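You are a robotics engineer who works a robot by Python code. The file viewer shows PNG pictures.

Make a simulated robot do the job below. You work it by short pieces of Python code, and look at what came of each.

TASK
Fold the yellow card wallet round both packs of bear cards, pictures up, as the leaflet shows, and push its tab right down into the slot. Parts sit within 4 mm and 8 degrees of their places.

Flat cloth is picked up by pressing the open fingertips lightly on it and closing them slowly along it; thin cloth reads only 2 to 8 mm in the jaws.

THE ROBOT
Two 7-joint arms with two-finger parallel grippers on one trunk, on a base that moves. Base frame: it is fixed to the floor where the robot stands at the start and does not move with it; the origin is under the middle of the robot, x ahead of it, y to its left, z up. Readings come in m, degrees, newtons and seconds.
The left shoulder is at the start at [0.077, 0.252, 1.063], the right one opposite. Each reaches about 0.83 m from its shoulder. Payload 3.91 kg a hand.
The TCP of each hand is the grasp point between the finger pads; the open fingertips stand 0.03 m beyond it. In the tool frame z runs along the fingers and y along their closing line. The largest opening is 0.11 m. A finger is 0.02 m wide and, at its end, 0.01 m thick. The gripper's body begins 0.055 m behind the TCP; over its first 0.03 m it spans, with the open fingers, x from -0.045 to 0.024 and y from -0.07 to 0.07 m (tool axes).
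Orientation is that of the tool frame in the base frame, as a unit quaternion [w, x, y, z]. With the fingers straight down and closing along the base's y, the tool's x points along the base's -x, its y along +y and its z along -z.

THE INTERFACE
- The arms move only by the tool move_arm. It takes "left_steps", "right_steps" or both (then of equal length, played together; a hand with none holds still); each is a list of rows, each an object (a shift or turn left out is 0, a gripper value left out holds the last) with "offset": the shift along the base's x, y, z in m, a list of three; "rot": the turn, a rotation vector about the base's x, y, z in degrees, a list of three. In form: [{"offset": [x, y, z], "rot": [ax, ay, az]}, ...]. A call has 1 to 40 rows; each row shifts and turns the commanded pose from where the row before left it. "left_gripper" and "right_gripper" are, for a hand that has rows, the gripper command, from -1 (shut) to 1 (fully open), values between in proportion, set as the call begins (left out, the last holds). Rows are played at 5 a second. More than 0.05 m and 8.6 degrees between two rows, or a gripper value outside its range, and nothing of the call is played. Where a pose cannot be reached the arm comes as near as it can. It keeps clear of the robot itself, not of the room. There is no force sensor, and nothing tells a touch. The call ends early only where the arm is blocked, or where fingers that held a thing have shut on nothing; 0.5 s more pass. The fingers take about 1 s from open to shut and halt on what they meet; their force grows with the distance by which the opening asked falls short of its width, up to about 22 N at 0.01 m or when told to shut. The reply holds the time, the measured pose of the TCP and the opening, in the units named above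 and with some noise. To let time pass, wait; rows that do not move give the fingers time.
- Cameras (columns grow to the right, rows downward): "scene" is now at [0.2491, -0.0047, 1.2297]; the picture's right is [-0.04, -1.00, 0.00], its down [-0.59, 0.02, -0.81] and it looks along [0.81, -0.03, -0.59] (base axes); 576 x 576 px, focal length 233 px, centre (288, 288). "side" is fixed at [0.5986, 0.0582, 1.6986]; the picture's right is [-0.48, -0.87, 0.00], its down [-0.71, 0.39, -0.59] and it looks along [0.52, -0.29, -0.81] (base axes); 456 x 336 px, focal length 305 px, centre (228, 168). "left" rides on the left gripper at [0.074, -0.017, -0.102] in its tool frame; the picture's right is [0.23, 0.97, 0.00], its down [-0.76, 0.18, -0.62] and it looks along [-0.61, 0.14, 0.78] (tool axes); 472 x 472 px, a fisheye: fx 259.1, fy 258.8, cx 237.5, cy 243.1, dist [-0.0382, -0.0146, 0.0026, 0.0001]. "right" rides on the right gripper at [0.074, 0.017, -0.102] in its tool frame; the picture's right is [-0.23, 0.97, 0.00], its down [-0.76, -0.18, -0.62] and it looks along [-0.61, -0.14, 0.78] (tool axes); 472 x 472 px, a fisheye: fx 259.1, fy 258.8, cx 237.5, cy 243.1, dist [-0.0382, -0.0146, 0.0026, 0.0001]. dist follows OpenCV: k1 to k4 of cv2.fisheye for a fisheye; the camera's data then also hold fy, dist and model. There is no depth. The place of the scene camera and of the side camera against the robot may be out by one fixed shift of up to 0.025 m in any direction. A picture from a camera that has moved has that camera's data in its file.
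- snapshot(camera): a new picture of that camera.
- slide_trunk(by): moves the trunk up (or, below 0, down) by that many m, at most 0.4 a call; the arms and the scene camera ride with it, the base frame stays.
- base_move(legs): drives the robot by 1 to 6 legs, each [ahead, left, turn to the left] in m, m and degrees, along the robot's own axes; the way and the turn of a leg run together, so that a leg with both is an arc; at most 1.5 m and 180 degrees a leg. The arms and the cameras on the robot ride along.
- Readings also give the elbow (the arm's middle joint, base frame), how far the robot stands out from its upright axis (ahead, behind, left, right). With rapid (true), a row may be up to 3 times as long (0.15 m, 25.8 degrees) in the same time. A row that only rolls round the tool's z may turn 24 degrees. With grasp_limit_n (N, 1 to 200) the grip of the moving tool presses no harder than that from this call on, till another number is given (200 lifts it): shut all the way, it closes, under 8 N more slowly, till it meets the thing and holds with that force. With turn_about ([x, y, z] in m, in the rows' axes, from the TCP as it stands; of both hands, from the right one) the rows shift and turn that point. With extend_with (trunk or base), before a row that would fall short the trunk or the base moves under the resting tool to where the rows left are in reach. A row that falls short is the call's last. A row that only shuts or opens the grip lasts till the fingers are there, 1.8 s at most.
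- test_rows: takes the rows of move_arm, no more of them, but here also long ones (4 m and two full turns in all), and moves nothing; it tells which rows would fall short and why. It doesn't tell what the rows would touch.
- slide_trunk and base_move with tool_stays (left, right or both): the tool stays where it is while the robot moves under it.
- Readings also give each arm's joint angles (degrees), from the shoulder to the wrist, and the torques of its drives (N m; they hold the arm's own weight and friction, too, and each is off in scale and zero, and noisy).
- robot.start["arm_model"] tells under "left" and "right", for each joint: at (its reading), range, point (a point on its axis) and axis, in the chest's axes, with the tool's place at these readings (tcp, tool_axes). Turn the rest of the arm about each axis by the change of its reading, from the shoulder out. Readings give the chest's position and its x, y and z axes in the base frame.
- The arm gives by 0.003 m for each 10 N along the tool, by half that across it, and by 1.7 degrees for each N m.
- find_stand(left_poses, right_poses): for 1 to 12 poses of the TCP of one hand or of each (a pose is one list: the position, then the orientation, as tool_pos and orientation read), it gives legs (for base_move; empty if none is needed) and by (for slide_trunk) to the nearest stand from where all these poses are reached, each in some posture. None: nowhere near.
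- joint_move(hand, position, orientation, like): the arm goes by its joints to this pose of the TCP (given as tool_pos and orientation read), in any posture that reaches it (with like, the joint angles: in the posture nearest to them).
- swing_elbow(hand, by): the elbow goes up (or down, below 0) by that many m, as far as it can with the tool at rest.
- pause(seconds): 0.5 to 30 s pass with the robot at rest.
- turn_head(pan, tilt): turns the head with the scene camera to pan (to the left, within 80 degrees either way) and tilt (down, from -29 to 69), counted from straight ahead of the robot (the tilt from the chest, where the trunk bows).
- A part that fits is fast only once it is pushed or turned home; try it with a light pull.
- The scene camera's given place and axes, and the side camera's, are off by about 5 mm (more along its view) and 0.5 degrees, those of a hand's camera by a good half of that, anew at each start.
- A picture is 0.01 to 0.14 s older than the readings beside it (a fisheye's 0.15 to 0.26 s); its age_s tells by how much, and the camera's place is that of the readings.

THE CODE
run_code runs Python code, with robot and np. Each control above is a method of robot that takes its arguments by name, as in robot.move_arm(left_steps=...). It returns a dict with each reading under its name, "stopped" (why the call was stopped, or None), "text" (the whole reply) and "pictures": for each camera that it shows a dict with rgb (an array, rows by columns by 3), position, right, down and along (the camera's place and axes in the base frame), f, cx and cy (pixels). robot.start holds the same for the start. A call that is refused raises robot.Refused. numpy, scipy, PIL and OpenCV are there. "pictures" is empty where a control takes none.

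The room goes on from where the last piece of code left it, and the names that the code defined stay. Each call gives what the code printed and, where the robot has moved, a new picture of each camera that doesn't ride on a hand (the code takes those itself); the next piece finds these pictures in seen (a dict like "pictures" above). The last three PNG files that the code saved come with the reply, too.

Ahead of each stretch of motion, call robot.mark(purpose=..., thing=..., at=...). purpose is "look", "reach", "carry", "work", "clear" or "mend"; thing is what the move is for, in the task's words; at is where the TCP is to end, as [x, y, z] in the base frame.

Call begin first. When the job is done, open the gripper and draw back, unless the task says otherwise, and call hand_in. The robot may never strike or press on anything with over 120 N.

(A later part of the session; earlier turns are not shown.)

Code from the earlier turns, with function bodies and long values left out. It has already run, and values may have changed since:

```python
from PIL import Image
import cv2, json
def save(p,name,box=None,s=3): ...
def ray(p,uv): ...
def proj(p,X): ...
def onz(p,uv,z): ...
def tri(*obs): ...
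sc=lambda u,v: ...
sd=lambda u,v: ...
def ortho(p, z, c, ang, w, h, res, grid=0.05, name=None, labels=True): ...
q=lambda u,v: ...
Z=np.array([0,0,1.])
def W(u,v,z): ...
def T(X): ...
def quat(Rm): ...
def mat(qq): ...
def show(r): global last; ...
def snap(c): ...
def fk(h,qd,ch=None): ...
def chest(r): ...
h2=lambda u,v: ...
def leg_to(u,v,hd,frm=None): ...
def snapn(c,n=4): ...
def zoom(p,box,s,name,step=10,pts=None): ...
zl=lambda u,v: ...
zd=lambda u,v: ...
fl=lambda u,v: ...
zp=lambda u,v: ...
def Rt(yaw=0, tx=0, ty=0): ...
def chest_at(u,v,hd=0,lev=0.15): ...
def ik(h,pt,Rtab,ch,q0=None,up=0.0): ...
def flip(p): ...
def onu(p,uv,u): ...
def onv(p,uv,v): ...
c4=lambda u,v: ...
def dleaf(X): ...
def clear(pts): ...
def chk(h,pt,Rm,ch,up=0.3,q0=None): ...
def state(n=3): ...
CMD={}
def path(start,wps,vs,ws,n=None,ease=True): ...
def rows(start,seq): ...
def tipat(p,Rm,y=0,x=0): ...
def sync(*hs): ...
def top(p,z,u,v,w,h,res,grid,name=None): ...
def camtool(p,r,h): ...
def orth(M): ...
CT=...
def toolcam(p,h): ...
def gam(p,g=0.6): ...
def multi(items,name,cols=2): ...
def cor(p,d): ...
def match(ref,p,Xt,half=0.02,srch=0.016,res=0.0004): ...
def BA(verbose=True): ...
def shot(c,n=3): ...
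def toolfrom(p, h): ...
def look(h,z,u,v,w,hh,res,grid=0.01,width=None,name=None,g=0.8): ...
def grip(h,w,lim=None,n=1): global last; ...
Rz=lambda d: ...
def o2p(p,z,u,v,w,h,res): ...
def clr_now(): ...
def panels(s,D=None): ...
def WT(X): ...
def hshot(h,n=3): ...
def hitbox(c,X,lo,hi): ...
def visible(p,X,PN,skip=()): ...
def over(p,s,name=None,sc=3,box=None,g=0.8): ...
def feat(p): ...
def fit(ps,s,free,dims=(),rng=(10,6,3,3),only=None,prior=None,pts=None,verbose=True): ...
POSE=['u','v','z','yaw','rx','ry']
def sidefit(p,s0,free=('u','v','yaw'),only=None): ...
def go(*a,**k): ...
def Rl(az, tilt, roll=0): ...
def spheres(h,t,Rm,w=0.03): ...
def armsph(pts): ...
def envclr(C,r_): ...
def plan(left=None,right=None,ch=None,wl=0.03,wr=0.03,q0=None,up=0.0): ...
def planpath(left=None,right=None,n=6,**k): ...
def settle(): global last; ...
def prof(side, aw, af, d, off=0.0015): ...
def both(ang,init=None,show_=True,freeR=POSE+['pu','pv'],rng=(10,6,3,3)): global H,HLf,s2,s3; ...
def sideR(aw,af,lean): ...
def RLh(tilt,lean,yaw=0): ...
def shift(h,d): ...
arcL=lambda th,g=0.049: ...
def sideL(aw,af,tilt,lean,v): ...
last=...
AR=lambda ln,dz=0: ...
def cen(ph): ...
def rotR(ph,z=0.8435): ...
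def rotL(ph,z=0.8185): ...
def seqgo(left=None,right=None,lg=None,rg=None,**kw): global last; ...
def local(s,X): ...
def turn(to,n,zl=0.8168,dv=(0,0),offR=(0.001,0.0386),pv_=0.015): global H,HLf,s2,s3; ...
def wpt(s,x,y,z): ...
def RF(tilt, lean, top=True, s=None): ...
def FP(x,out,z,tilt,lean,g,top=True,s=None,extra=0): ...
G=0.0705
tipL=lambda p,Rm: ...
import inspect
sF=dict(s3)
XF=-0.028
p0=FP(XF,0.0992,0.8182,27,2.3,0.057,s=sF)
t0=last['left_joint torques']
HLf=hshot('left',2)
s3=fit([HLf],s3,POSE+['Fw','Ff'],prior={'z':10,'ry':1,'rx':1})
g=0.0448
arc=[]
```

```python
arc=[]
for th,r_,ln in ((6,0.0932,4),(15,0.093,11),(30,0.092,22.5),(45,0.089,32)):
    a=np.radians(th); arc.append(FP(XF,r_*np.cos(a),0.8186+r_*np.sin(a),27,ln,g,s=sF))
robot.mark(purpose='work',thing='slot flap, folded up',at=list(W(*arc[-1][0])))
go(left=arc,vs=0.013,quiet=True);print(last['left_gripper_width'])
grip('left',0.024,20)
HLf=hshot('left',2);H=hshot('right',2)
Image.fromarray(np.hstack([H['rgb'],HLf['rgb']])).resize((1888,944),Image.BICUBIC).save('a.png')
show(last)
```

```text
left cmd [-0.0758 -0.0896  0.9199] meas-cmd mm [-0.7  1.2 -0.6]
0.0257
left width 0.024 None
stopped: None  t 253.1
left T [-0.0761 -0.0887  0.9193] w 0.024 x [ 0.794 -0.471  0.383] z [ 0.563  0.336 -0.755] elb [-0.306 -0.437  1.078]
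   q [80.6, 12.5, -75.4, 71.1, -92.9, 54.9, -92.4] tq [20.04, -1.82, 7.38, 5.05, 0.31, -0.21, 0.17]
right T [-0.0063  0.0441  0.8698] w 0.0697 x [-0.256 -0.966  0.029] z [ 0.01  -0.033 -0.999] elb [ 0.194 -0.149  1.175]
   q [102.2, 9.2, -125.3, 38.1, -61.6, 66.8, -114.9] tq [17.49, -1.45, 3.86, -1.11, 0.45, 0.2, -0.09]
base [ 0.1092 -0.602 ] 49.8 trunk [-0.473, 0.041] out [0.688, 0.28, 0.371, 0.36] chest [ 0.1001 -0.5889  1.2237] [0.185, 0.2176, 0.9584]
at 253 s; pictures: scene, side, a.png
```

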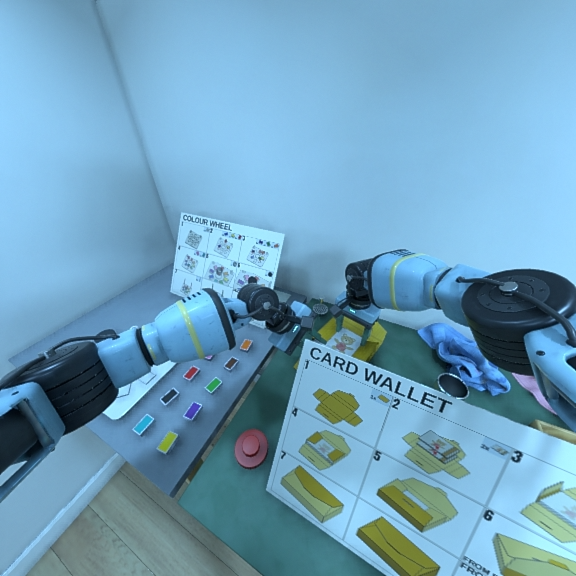

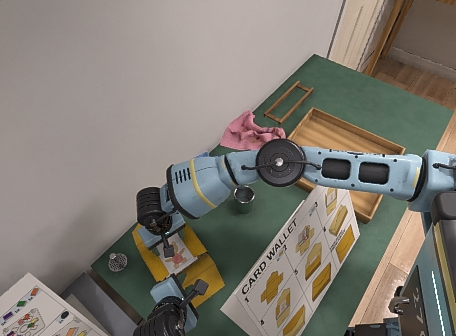

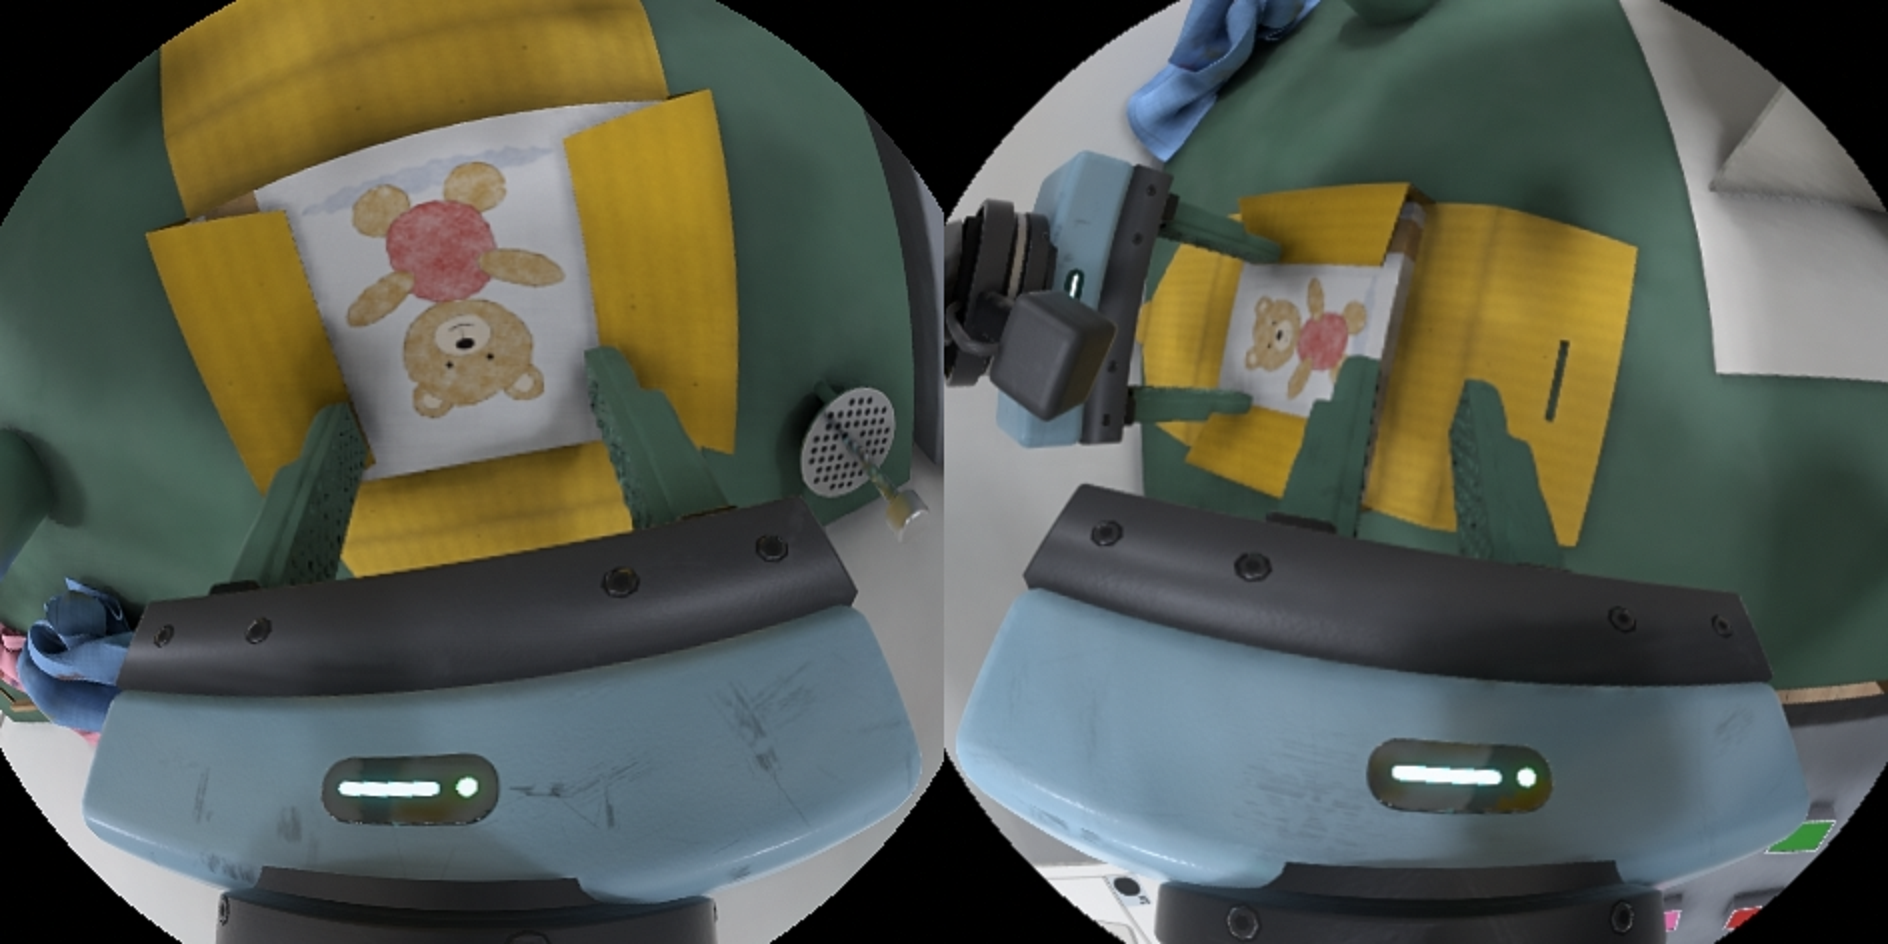

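```python
s3=fit([HLf],s3,POSE+['Fw','Ff'],prior={'z':10,'ry':1,'rx':1})
sF=dict(sF,u=-13.0,v=16.2)
pre=FP(XF,0.1015,0.826,25,2.3,0.057,s=sF); p0=FP(XF,0.0985,0.8186,25,2.3,0.057,s=sF)
wp=[FP(XF,0.092,0.862,26,18,0.057,s=sF),pre]
planpath(left=wp,n=4,wl=0.057,wr=G)
robot.mark(purpose='mend',thing='edge of the slot flap',at=list(W(*p0[0])))
go(left=wp,right=shift('right',[0,0,-0.0012]),lg=0.057,vs=0.015,quiet=True);settle()
HLf=hshot('left',3);s3=fit([HLf],s3,POSE+['Fw','Ff'],prior={'z':10,'ry':1,'rx':1});over(HLf,s3,'b.png');show(last)
```

```text
n 349 med 0.1 u=-12.5(0.1) v=15.8(0.2) z=821.5(0.3) yaw=-15.3(0.1) rx=-0.5(0.1) ry=0.4(0.3) Fw=-5.0(2.0) Ff=7.7(3.1)
l [ 83.  10. -78.  67. -91.  60. -90.]  {} | hands 9
l [ 85.   7. -81.  62. -88.  65. -89.]  {} | hands 3
l [ 85.   2. -82.  51. -86.  71. -91.]  {} | hands 4
l [ 86.  -6. -85.  36. -83.  76. -95.]  {} | hands 6
left cmd [-0.0779 -0.1011  0.8585] meas-cmd mm [-1.7  0.   1.1]
right cmd [-0.0068  0.0416  0.8653] meas-cmd mm [0.4 2.4 4.3]
n 245 med 0.12 u=-13.6(0.1) v=15.8(0.1) z=819.3(0.2) yaw=-15.3(0.1) rx=-0.4(0.2) ry=0.5(0.2) Fw=-1.3(1.4) Ff=2.2(2.1)
stopped: None  t 255.4
left T [-0.0795 -0.1012  0.8594] w 0.0567 x [ 0.869 -0.259  0.422] z [ 0.417 -0.076 -0.906] elb [-0.21  -0.381  1.102]
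   q [84.8, -6.3, -81.2, 35.6, -86.2, 77.6, -95.7] tq [20.42, -3.4, 4.44, 4.2, 0.43, 0.27, 0.11]
right T [-0.0064  0.0441  0.8696] w 0.0697 x [-0.256 -0.966  0.029] z [ 0.01  -0.033 -0.999] elb [ 0.195 -0.152  1.175]
   q [102.1, 9.2, -125.2, 37.9, -61.6, 66.8, -115.1] tq [16.82, -0.76, 3.2, -1.08, 0.32, 0.15, -0.06]
base [ 0.1092 -0.602 ] 49.8 trunk [-0.473, 0.041] out [0.688, 0.28, 0.313, 0.359] chest [ 0.0999 -0.5892  1.2237] [0.1848, 0.2175, 0.9584]
at 255 s; pictures: scene, side, b.png
```

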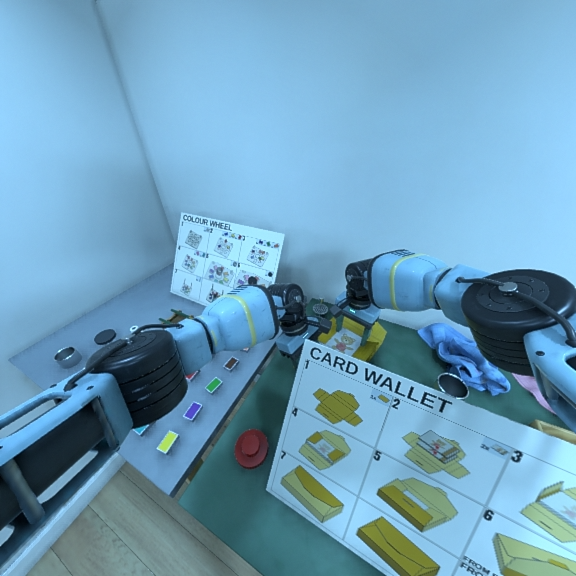

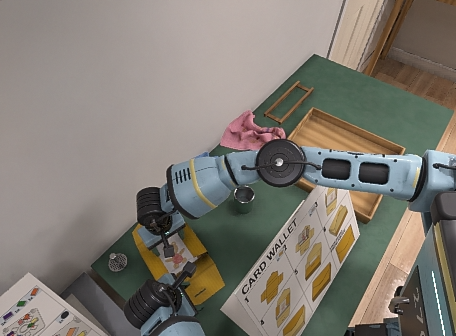

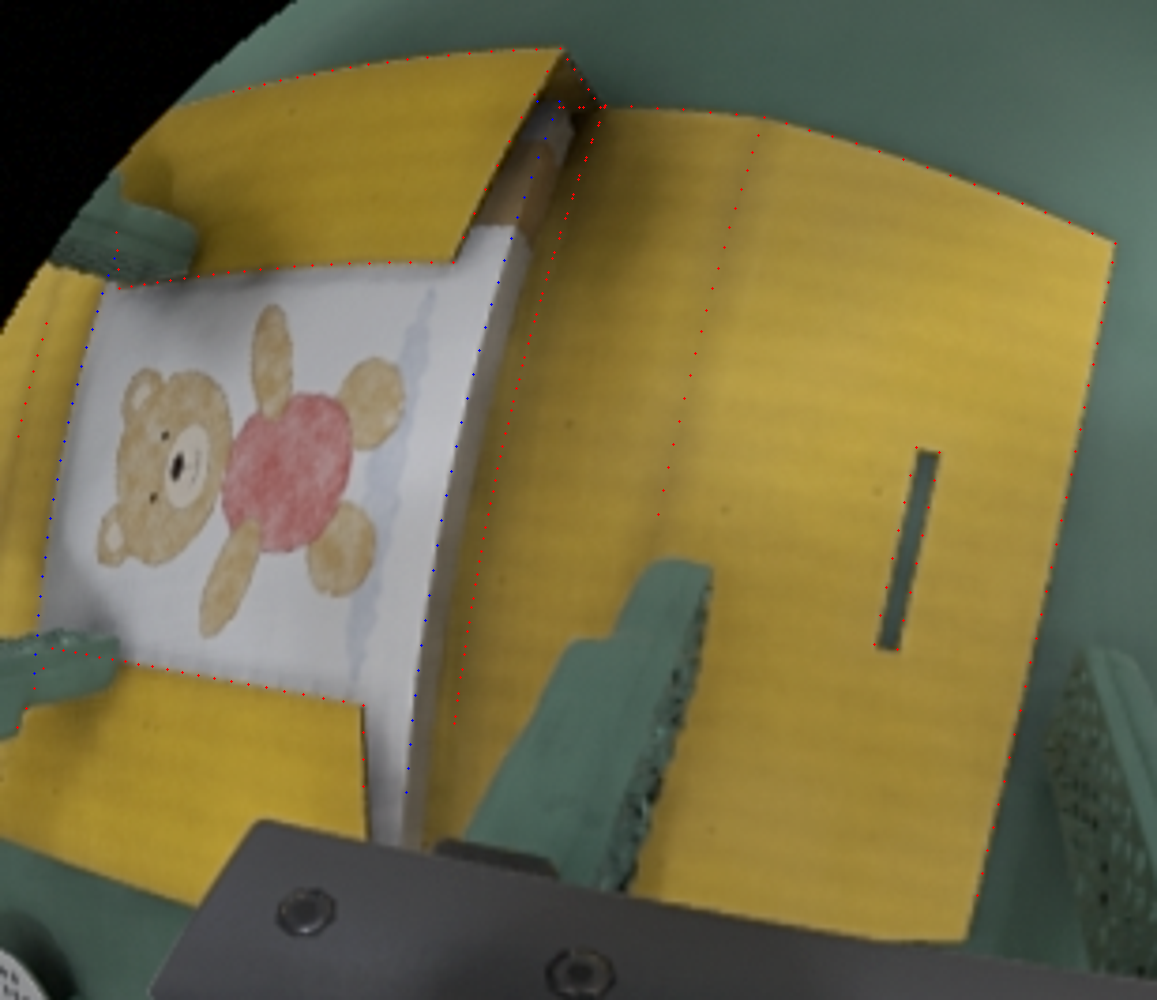

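```python
sF=dict(s3)
p0=FP(XF,0.0982,0.8176,25,2.2,0.057,s=sF)
robot.mark(purpose='mend',thing='slot flap, caught by its edge',at=list(W(*p0[0])))
go(left=p0,vs=0.005,quiet=True);print(last['left_joint torques'])
grip('left',0,2);print(last['clock'],last['left_joint torques'],last['right_joint torques'],(T(last['left_tool_pos'])-CMD['left'][0])*1000)
A0=hshot('left',1)
ey=Rz(sF['yaw'])@np.array([0,1.,0])
go(left=shift('left',Z*0.008+ey*0.0012),vs=0.002,quiet=True);print(last['clock'],last['left_gripper_width'],last['left_joint torques'],last['right_joint torques'])
A1=hshot('left',1)
multi([(A0,(180,120,340,290),5,None),(A1,(180,120,340,290),5,None)],'b.png')
```

```text
left cmd [-0.0776 -0.0983  0.8501] meas-cmd mm [-0.5 -0.5  3.4]
[18.54, -3.52, 2.87, 3.02, -0.03, -0.01, -0.02]
left width 0.0536 None
261.5 [19.05, -3.43, 3.43, 3.12, 0.01, -0.42, 0.02] [16.91, -0.98, 3.5, -0.8, 0.41, 0.35, -0.07] [-0.7636 -0.8328  3.2137]
left cmd [-0.0773 -0.0971  0.8581] meas-cmd mm [-0.6 -2.5 -0.9]
264.2 0.0493 [22.69, -5.24, 5.42, 4.56, 0.77, -1.16, 0.05] [16.63, -2.5, 4.14, -0.87, 0.65, 0.3, -0.14]
at 265 s; pictures: scene, side, b.png
```

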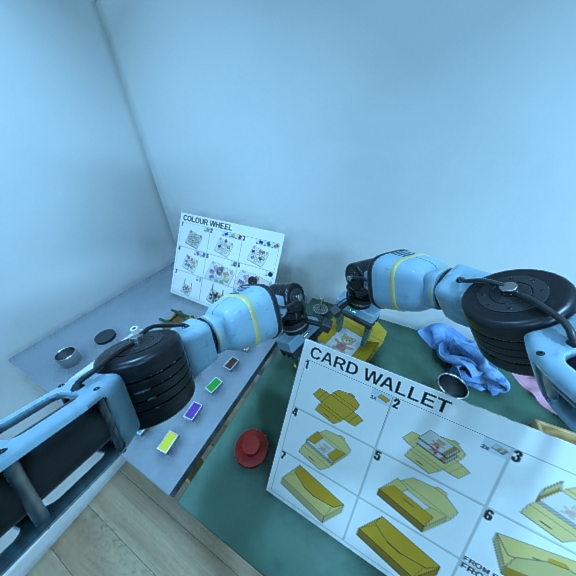

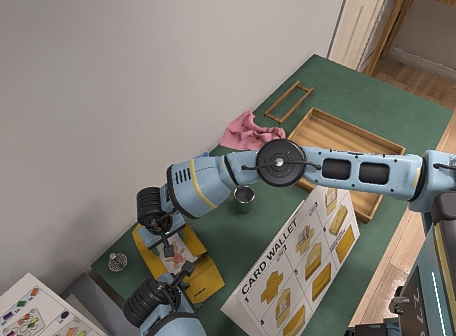

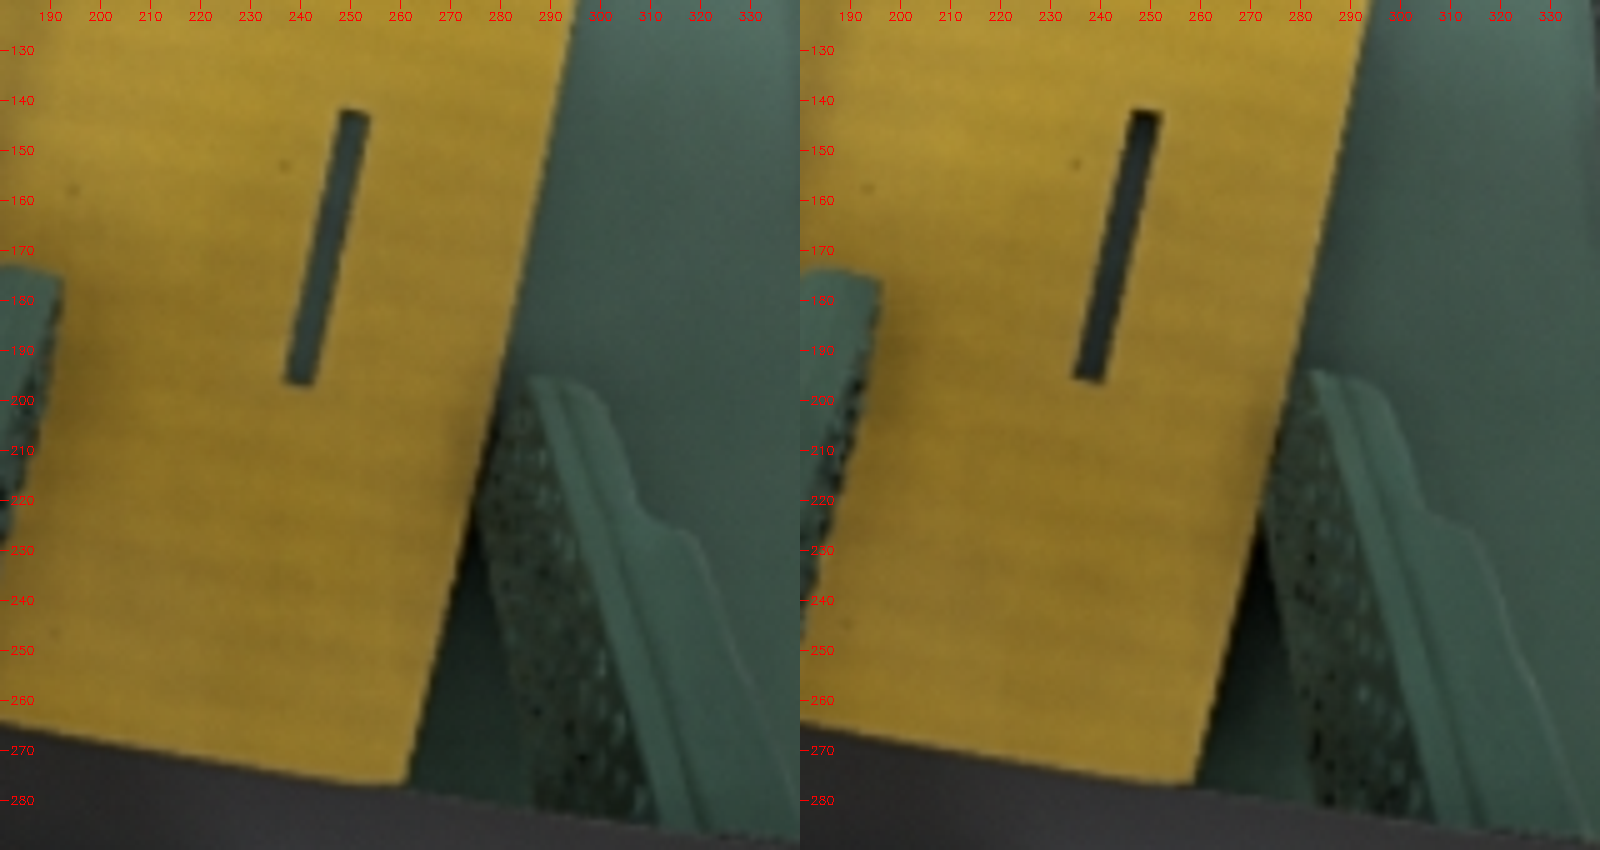

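```python
def hh(L,R=None,wl=0.045,wr=None):
    A,ra=spheres('left',*L,wl);C,rc=spheres('right',*(R or CMD['right']),wr or G)
    d=np.linalg.norm(A[:,None]-C[None],axis=2)-ra[:,None]-rc[None]
    o=np.dstack(np.unravel_index(np.argsort(d.ravel())[:3],d.shape))[0]
    return [(int(i),int(j),int(d[i,j]*1000)) for i,j in o]
g=0.0493
for th in (4,12,20,30,40,50):
    for ln in (2.2,8,15,22,30):
        a=np.radians(th);print(th,ln,hh(FP(XF,0.093*np.cos(a),0.8195+0.093*np.sin(a),25,ln,g,s=sF)))
```

```text
4 2.2 [(2, 2, 2), (36, 2, 4), (35, 2, 8)]
4 8 [(35, 2, 8), (36, 2, 9), (34, 2, 15)]
4 15 [(35, 2, 15), (34, 2, 17), (36, 2, 20)]
4 22 [(34, 2, 24), (35, 2, 27), (36, 2, 35)]
4 30 [(34, 2, 37), (35, 2, 44), (19, 2, 46)]
12 2.2 [(35, 2, 0), (36, 2, 0), (2, 2, 5)]
12 8 [(35, 2, 1), (34, 2, 5), (36, 2, 6)]
12 15 [(34, 2, 8), (35, 2, 10), (36, 2, 19)]
12 22 [(34, 2, 17), (35, 2, 24), (19, 2, 30)]
12 30 [(34, 2, 32), (19, 2, 40), (35, 2, 41)]
20 2.2 [(35, 2, -7), (34, 2, -3), (36, 2, 0)]
20 8 [(34, 2, -4), (35, 2, -3), (36, 2, 6)]
20 15 [(34, 2, 0), (35, 2, 7), (19, 2, 18)]
20 22 [(34, 2, 11), (35, 2, 21), (19, 2, 24)]
20 30 [(34, 2, 27), (19, 2, 34), (35, 2, 39)]
30 2.2 [(34, 2, -14), (35, 2, -10), (37, 2, 0)]
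30 8 [(34, 2, -14), (35, 2, -5), (37, 2, 7)]
30 15 [(34, 2, -6), (35, 2, 5), (19, 2, 11)]
30 22 [(34, 2, 5), (19, 2, 17), (35, 2, 19)]
30 30 [(34, 2, 21), (19, 2, 28), (50, 2, 35)]
40 2.2 [(34, 2, -17), (37, 2, -9), (35, 2, -5)]
40 8 [(34, 2, -17), (35, 2, -1), (37, 2, -1)]
40 15 [(34, 2, -10), (19, 2, 6), (35, 2, 7)]
40 22 [(34, 2, 1), (19, 2, 12), (50, 2, 15)]
40 30 [(34, 2, 17), (50, 2, 21), (19, 2, 23)]
50 2.2 [(37, 2, -14), (34, 2, -10), (49, 2, -6)]
50 8 [(34, 2, -11), (37, 2, -7), (49, 2, -6)]
50 15 [(34, 2, -7), (49, 2, -2), (50, 2, -1)]
50 22 [(50, 2, 0), (34, 2, 1), (49, 2, 4)]
50 30 [(50, 2, 6), (49, 2, 14), (34, 2, 15)]
at 265 s; pictures: none, as the robot has not moved
```

```python
def FA(th,r_,ln,g,t=25): a=np.radians(th); return FP(XF,r_*np.cos(a),0.8200+r_*np.sin(a),t,ln,g,s=sF)
arc=[FA(12,0.0930,5.5,g),FA(22,0.0922,13,g)]
robot.mark(purpose='work',thing='slot flap, folded up',at=list(W(*arc[-1][0])))
go(left=arc,vs=0.005,quiet=True);print(last['clock'],last['left_gripper_width'],last['left_joint torques'],last['right_joint torques'])
A2=hshot('left',1);H=hshot('right',1)
multi([(A2,(160,110,340,290),5,None),(H,(56,0,416,360),2.5,None)],'b.png')
```

```text
left cmd [-0.0769 -0.096   0.8907] meas-cmd mm [-0.7  0.1  1.1]
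269.1 0.0184 [20.05, -2.8, 6.25, 4.39, 0.35, -0.04, 0.12] [16.52, -1.67, 3.61, -0.79, 0.48, 0.21, -0.1]
at 270 s; pictures: scene, side, b.png
```

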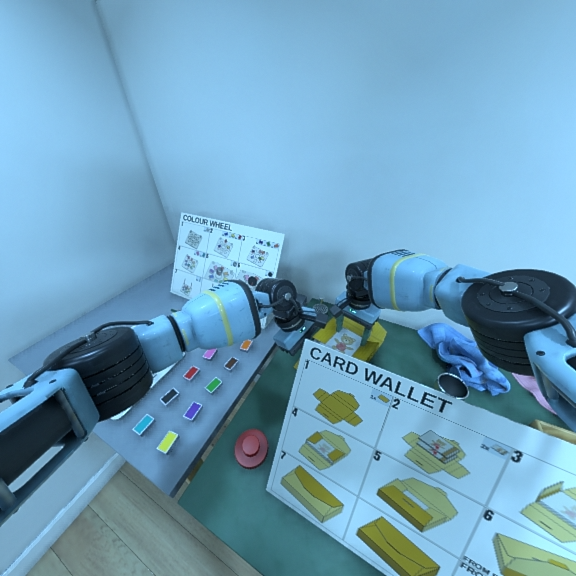

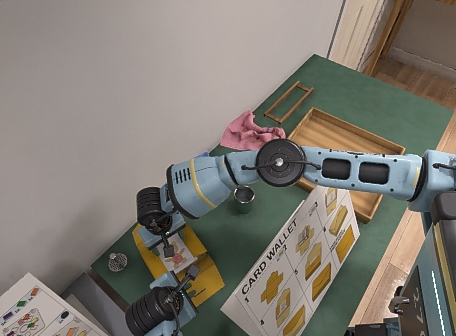

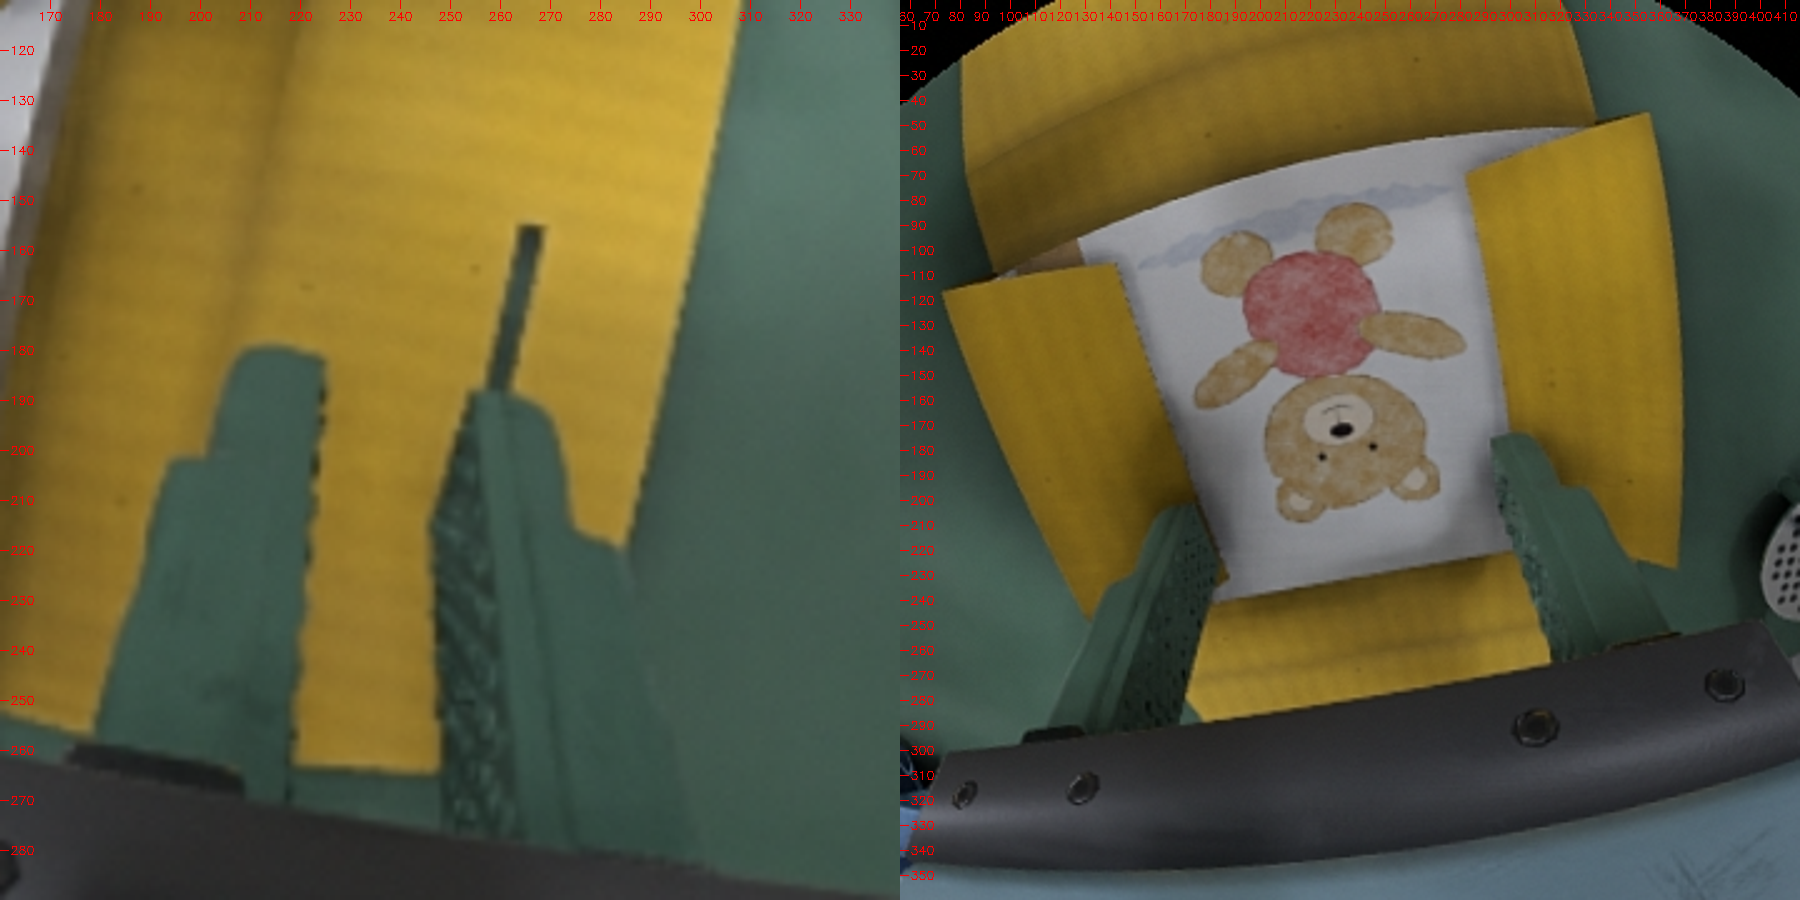

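```python
print(robot.start['arm_model']['left']['range'])
for x,t in ((-0.05,0),(-0.04,0),(-0.053,0),(-0.05,8)):
  for gg in (0.05,):
    print('x',x,'tilt',t)
    for th,r_,ln,dt in ((0,0.095,2.5,0),(18,0.093,11,0),(36,0.090,19.5,0),(54,0.085,28,0)):
        a=np.radians(th);p=FP(x,r_*np.cos(a),0.8185+r_*np.sin(a),t+dt,ln,gg,s=sF);print(hh(p),end=' ');plan(p,None,wl=gg,wr=G)
```

```text
[[-66.0, 170.0], [-23.0, 147.0], [-147.0, 147.0], [2.0, 144.0], [-164.0, 164.0], [-115.0, 115.0], [-172.0, 172.0]]
x -0.05 tilt 0
[(36, 2, -9), (35, 2, 6), (21, 2, 6)] l [  87.   -6.  -91.   47. -106.   76.  -77.]  {'leaf': 27, 'table': 36} | hands -9
[(35, 2, -9), (34, 2, -4), (36, 2, -3)] l [  91.    1.  -93.   62. -107.   70.  -68.]  {'leaf': 31} | hands -9
[(34, 2, -11), (35, 2, 3), (19, 2, 5)] l [  99.    5. -102.   70. -103.   58.  -61.]  {'leaf': 24} | hands -11
[(34, 2, -2), (50, 2, 4), (49, 2, 5)] l [  96.    7.  -97.   74. -113.   55.  -58.]  {'leaf': 20} | hands -2
x -0.04 tilt 0
[(36, 2, -11), (21, 2, 0), (35, 2, 5)] l [  87.   -7.  -91.   48. -106.   76.  -76.]  {'leaf': 20, 'table': 36} | hands -11
[(35, 2, -12), (34, 2, -6), (36, 2, -5)] l [  91.    1.  -93.   63. -107.   70.  -67.]  {'leaf': 23} | hands -12
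[(34, 2, -13), (19, 2, -1), (35, 2, 1)] l [  99.    4. -102.   71. -103.   58.  -59.]  {'leaf': 17} | hands -13
[(34, 2, -4), (50, 2, -1), (49, 2, 0)] l [  95.    6.  -96.   74. -114.   56.  -57.]  {'leaf': 11} | hands -4
x -0.053 tilt 0
[(36, 2, -8), (35, 2, 7), (21, 2, 9)] l [  87.   -6.  -91.   46. -106.   76.  -77.]  {'leaf': 29, 'table': 36} | hands -8
[(35, 2, -8), (34, 2, -3), (36, 2, -2)] l [  91.    2.  -93.   62. -107.   70.  -69.]  {'leaf': 33} | hands -8
[(34, 2, -9), (35, 2, 3), (19, 2, 8)] l [  98.    5. -102.   70. -103.   58.  -62.]  {'leaf': 27} | hands -9
[(34, 2, -1), (50, 2, 6), (49, 2, 7)] l [  96.    7.  -96.   73. -113.   55.  -59.]  {'leaf': 22} | hands -1
x -0.05 tilt 8
[(36, 2, -6), (35, 2, 6), (21, 2, 14)] l [ 87.  -6. -88.  44. -99.  75. -83.]  {'table': 37} | hands -6
[(35, 2, -6), (34, 2, -4), (36, 2, 1)] l [  89.    2.  -88.   60. -101.   69.  -75.]  {} | hands -6
[(34, 2, -8), (35, 2, 7), (19, 2, 7)] l [  93.    6.  -93.   68. -100.   60.  -70.]  {} | hands -8
[(34, 2, 1), (50, 2, 2), (49, 2, 5)] l [  91.    8.  -89.   72. -107.   55.  -69.]  {'leaf': 38} | hands 0
at 270 s; pictures: none, as the robot has not moved
```

```python
for out in (0.095,0.085,0.075,0.06,0.04):
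    print(out,end=' ');go(left=[FP(-0.05,0.11,0.83,0.01,2.5,0.05,s=sF),FP(-0.05,out,0.83,0.01,2.5,0.05,s=sF)],test=True)
HLf=hshot('left',2);S=shot('scene');D_=shot('side')
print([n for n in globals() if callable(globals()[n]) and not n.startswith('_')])
multi([(HLf,(0,60,200,260),4,None),(S,(270,250,400,380),800/130,None),(D_,(130,220,230,320),8,None)],'a.png',cols=3)
```

```text
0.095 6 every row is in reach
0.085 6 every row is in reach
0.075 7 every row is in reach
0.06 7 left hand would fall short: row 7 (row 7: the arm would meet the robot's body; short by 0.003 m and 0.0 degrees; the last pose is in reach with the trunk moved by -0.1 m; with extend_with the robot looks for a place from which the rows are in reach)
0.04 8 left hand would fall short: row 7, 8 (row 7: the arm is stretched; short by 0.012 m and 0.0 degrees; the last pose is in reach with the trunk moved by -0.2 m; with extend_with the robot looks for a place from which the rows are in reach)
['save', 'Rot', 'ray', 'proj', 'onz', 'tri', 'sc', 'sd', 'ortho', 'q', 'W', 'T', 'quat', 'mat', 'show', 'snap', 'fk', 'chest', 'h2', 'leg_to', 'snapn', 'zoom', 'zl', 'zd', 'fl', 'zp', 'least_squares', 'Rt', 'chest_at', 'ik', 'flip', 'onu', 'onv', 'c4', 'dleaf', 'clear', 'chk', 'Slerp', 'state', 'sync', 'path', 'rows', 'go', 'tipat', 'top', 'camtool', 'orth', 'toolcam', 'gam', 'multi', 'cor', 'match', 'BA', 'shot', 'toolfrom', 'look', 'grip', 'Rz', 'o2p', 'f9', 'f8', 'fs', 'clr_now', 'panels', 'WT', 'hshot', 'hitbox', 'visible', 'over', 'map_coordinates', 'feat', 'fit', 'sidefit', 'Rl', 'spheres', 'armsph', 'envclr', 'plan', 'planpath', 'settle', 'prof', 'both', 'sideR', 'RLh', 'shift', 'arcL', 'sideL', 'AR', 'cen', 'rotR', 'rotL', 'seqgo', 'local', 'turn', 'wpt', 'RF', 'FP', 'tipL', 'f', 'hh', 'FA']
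at 270 s; pictures: scene, side
```

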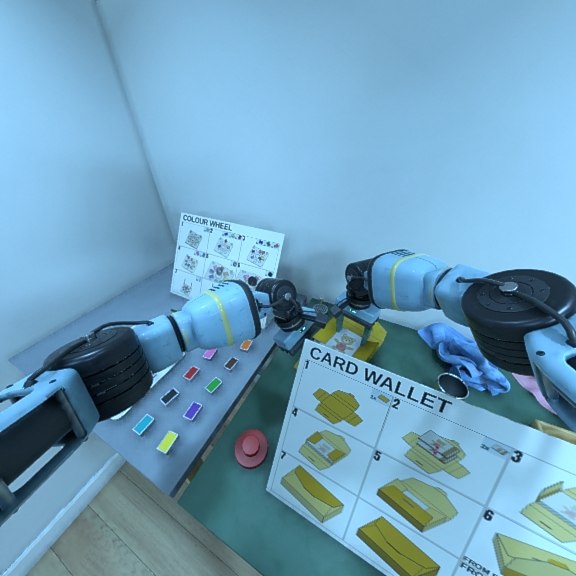

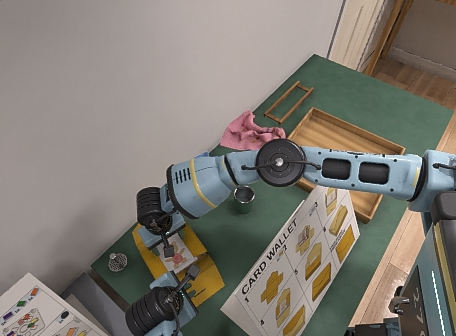

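```python
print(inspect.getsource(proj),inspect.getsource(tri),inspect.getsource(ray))
Image.fromarray(HLf['rgb']).resize((944,944),Image.BICUBIC).save('a.png')
multi([(S,(270,270,380,380),800/110,None),(D_,(130,220,230,320),8,None)],'b.png',cols=2)
```

```text
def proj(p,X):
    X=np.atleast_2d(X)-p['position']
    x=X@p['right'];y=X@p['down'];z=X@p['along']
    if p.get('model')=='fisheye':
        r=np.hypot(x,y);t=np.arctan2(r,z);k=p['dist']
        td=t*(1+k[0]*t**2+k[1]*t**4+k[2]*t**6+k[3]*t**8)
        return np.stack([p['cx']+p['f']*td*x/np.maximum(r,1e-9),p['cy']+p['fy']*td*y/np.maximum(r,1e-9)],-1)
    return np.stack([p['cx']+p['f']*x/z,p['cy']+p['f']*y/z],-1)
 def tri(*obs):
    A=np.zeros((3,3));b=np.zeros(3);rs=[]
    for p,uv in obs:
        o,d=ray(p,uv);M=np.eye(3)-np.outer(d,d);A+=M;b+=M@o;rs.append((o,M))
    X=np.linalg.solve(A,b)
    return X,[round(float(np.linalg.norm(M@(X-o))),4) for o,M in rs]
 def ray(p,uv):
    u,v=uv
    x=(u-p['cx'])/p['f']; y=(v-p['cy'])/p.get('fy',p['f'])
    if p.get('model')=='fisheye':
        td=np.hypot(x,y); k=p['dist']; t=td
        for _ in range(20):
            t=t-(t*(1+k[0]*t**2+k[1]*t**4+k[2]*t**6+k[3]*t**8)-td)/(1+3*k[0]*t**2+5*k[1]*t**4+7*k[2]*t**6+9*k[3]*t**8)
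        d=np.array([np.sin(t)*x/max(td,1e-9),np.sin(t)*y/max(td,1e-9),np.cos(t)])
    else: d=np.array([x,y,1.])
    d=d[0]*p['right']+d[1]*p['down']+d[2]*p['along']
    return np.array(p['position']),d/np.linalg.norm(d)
at 270 s; pictures: a.png, b.png
```

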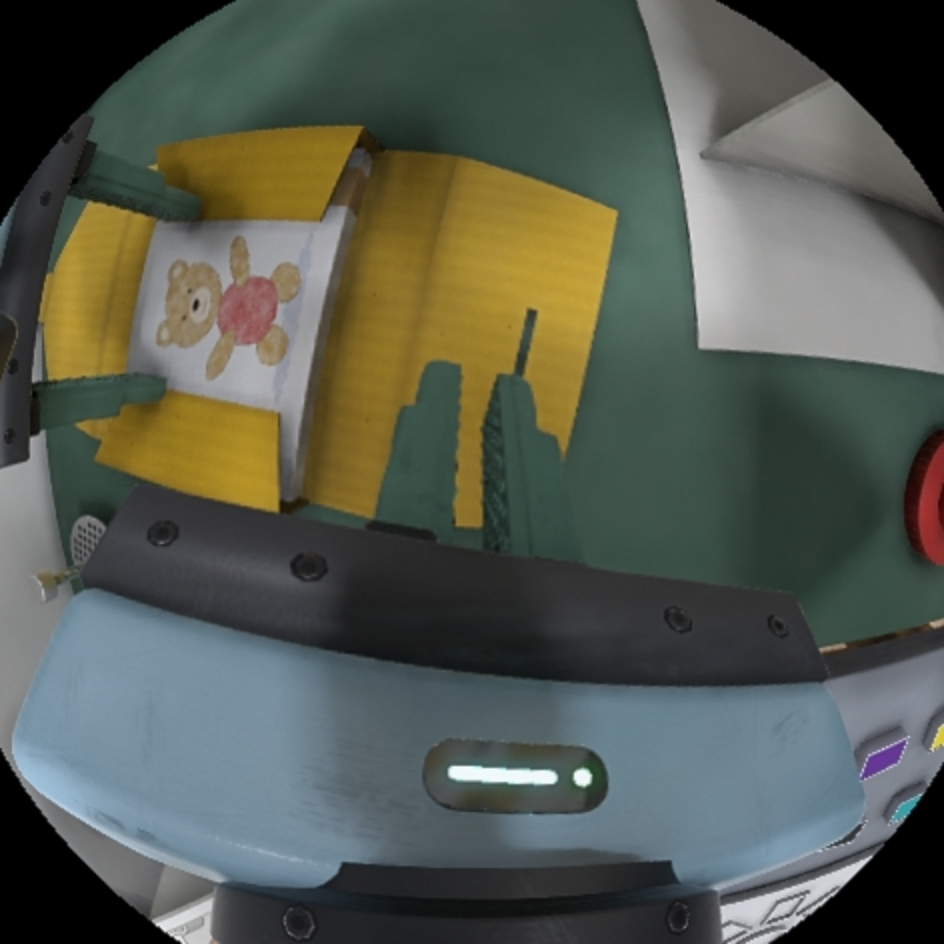

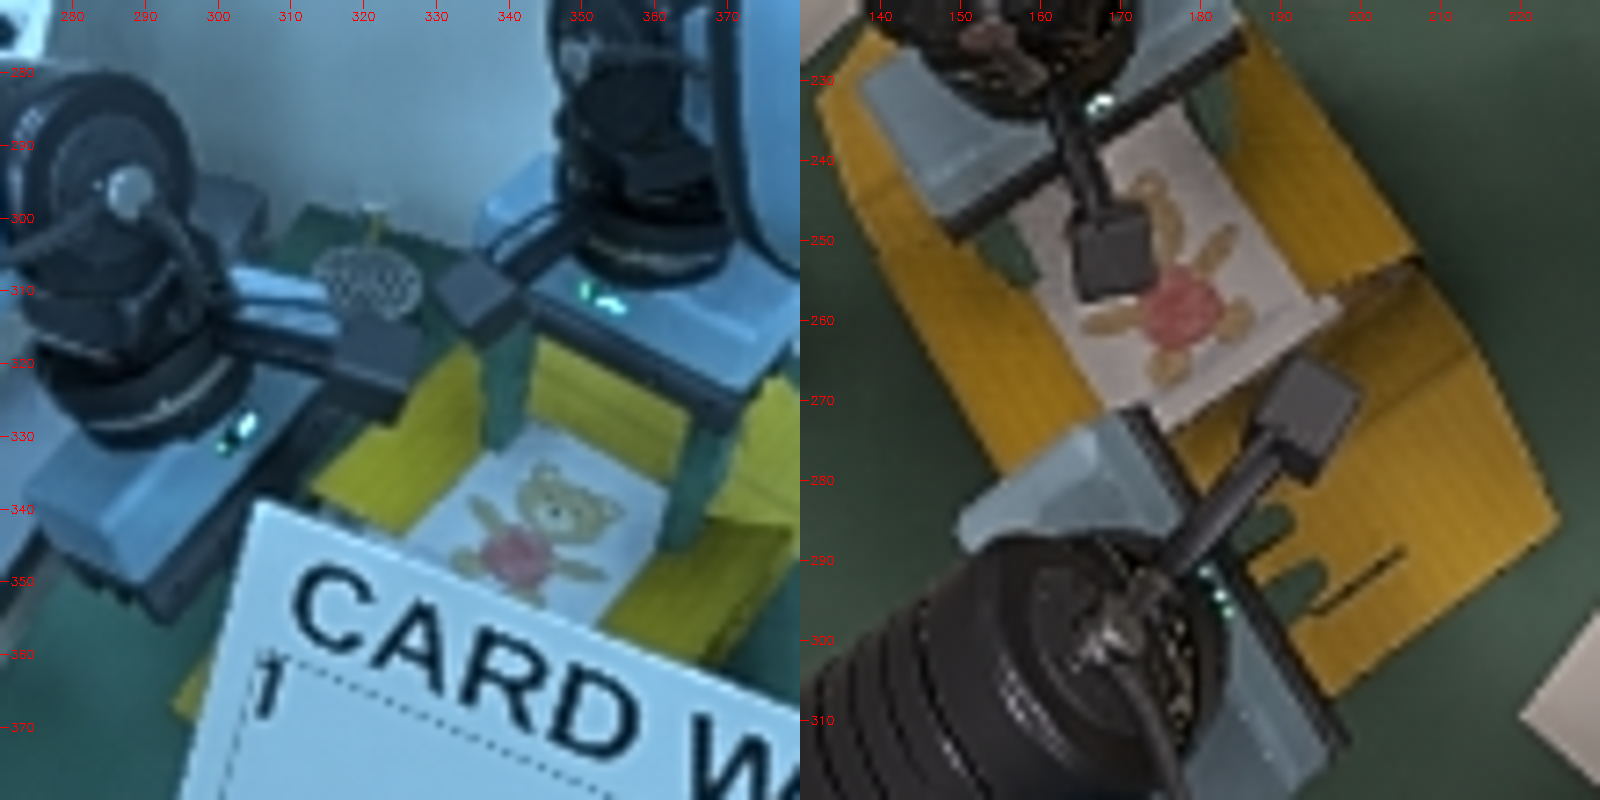

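```python
def boxpts(c,M,h,n=5):
    g_=np.array(np.meshgrid(*[np.linspace(-1,1,max(2,int(2*k/0.006)+1)) for k in h])).reshape(3,-1).T
    g_=g_[(np.abs(g_)==1).sum(1)>=n]
    return np.array(c)+(g_*h)@np.array(M).T
def hull(h,t,Rm,w=0.03,n=1):
    ct,cR=CT[h]
    P_=[boxpts(ct-cR[:,2]*0.012,cR,np.array([0.013,0.013,0.012]),n),
        boxpts([-0.006,0,-0.08],np.eye(3),np.array([0.03,0.07,0.025]),n),
        boxpts([0,w/2+0.005,-0.0125],np.eye(3),np.array([0.01,0.005,0.0425]),n),boxpts([0,-w/2-0.005,-0.0125],np.eye(3),np.array([0.01,0.005,0.0425]),n)]
    return t+np.vstack(P_)@Rm.T
ims=[]
for p,box,s in ((S,(270,270,380,380),800/110),(D_,(130,220,230,320),8)):
    im=np.array(Image.fromarray(p['rgb']).crop(box).resize((800,800),Image.BICUBIC))
    for h in ('left','right'):
        X=np.array([W(*x) for x in hull(h,T(last[h+'_tool_pos']),CMD[h][1],last[h+'_gripper_width'],2)])
        for u,v in proj(p,X): cv2.circle(im,(int((u-box[0])*s),int((v-box[1])*s)),1,(255,0,0),-1)
    ims.append(im)
Image.fromarray(np.hstack(ims)).save('b.png')
from scipy.spatial import cKDTree
def hb(L,R=None,wl=0.045,wr=None): return int(1000*cKDTree(hull('left',*L,wl)).query(hull('right',*(R or CMD['right']),wr if wr is not None else G))[0].min())
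print(hb(CMD['left']),hh(CMD['left']))
for x in (-0.05,-0.04):
    for th,r_,ln in ((0,0.095,2.5),(18,0.093,11),(36,0.090,19.5),(54,0.085,28),(70,0.08,36)):
        a=np.radians(th);p=FP(x,r_*np.cos(a),0.8185+r_*np.sin(a),0,ln,0.05,s=sF);print(x,th,hb(p),hh(p))
```

```text
8 [(34, 2, -4), (35, 2, 2), (19, 2, 15)]
-0.05 0 10 [(36, 2, -9), (35, 2, 6), (21, 2, 6)]
-0.05 18 5 [(35, 2, -9), (34, 2, -4), (36, 2, -3)]
-0.05 36 2 [(34, 2, -11), (35, 2, 3), (19, 2, 5)]
-0.05 54 17 [(34, 2, -2), (50, 2, 4), (49, 2, 5)]
-0.05 70 8 [(50, 2, -6), (49, 2, -2), (34, 2, 2)]
-0.04 0 7 [(36, 2, -11), (21, 2, 0), (35, 2, 5)]
-0.04 18 4 [(35, 2, -12), (34, 2, -6), (36, 2, -5)]
-0.04 36 3 [(34, 2, -13), (19, 2, -1), (35, 2, 1)]
-0.04 54 16 [(34, 2, -4), (50, 2, -1), (49, 2, 0)]
-0.04 70 7 [(50, 2, -14), (49, 2, -9), (34, 2, 1)]
at 270 s; pictures: b.png
```

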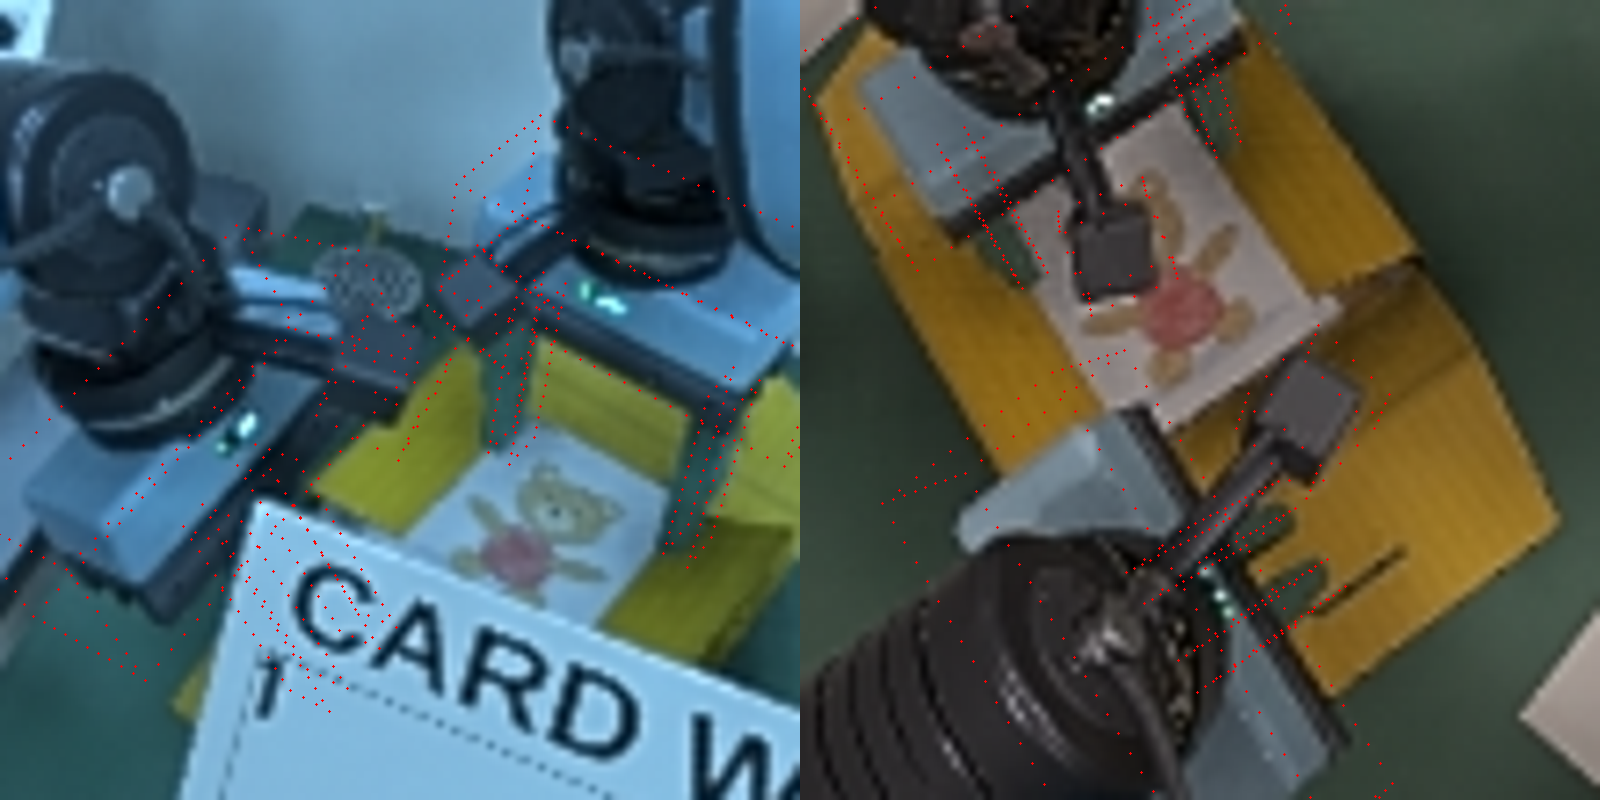

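```python
def hull(h,t,Rm,w=0.03,n=1):
    ct,cR=CT[h]; I=np.eye(3)
    P_=[boxpts(ct-cR[:,2]*0.012,cR,np.array([0.013,0.013,0.012]),n),
        boxpts([-0.011,0,-0.08],I,np.array([0.032,0.059,0.025]),n),
        boxpts([0,w/2+0.005,-0.0125],I,np.array([0.01,0.005,0.0425]),n),boxpts([0,-w/2-0.005,-0.0125],I,np.array([0.01,0.005,0.0425]),n)]
    return t+np.vstack(P_)@Rm.T
XF=-0.048
pre=FP(XF,0.1015,0.826,0,2.4,0.056,s=sF)
wp=[FP(XF+0.008,0.102,0.842,12,7,0.056,s=sF),pre]
planpath(left=wp,n=4,wl=0.056,wr=G);print([hb(p) for p in path(CMD['left'],wp,0.04,8.3,5,False)])
robot.mark(purpose='mend',thing='edge of the slot flap',at=list(W(*pre[0])))
RH=CMD['right']
r=go(left=wp,lg=0.056,vs=0.012,quiet=True,grasp_limit_n=20);settle()
HLf=hshot('left',3);s3=fit([HLf],s3,POSE+['Fw','Ff'],prior={'z':10,'ry':1,'rx':1});over(HLf,s3,'b.png');show(last);clr_now()
```

```text
l [ 86.   3. -83.  56. -93.  71. -84.]  {} | hands -2
l [ 87.   1. -85.  57. -98.  73. -79.]  {} | hands -4
l [  88.   -2.  -88.   54. -102.   75.  -77.]  {'leaf': 38} | hands -9
l [  88.   -5.  -92.   50. -105.   76.  -75.]  {'leaf': 26} | hands -12
[20, 21, 19, 15, 16]
left cmd [-0.0944 -0.0977  0.8571] meas-cmd mm [-0.3 -0.1  0.3]
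n 250 med 0.11 u=-14.7(0.1) v=17.0(0.1) z=819.4(0.2) yaw=-15.5(0.1) rx=-0.2(0.2) ry=0.3(0.2) Fw=0.0(1.5) Ff=0.7(2.5)
stopped: None  t 271.9
left T [-0.0946 -0.0978  0.8575] w 0.0557 x [ 0.964 -0.267  0.006] z [ 0.017  0.039 -0.999] elb [-0.222 -0.378  1.116]
   q [89.3, -4.9, -93.5, 50.1, -102.5, 75.1, -75.1] tq [20.39, -3.1, 5.87, 2.69, 0.04, 0.23, 0.07]
right T [-0.0061  0.0441  0.8696] w 0.0697 x [-0.255 -0.967  0.029] z [ 0.01  -0.033 -0.999] elb [ 0.196 -0.15   1.178]
   q [102.2, 9.2, -125.2, 38.0, -61.6, 66.8, -114.9] tq [16.51, -1.25, 3.34, -0.87, 0.42, 0.15, -0.06]
base [ 0.1092 -0.602 ] 49.8 trunk [-0.473, 0.041] out [0.687, 0.28, 0.312, 0.36] chest [ 0.1004 -0.5894  1.2242] [0.1848, 0.2175, 0.9584]
left leaflet clearance 0.028
right leaflet clearance 0.024
at 272 s; pictures: scene, side, b.png
```

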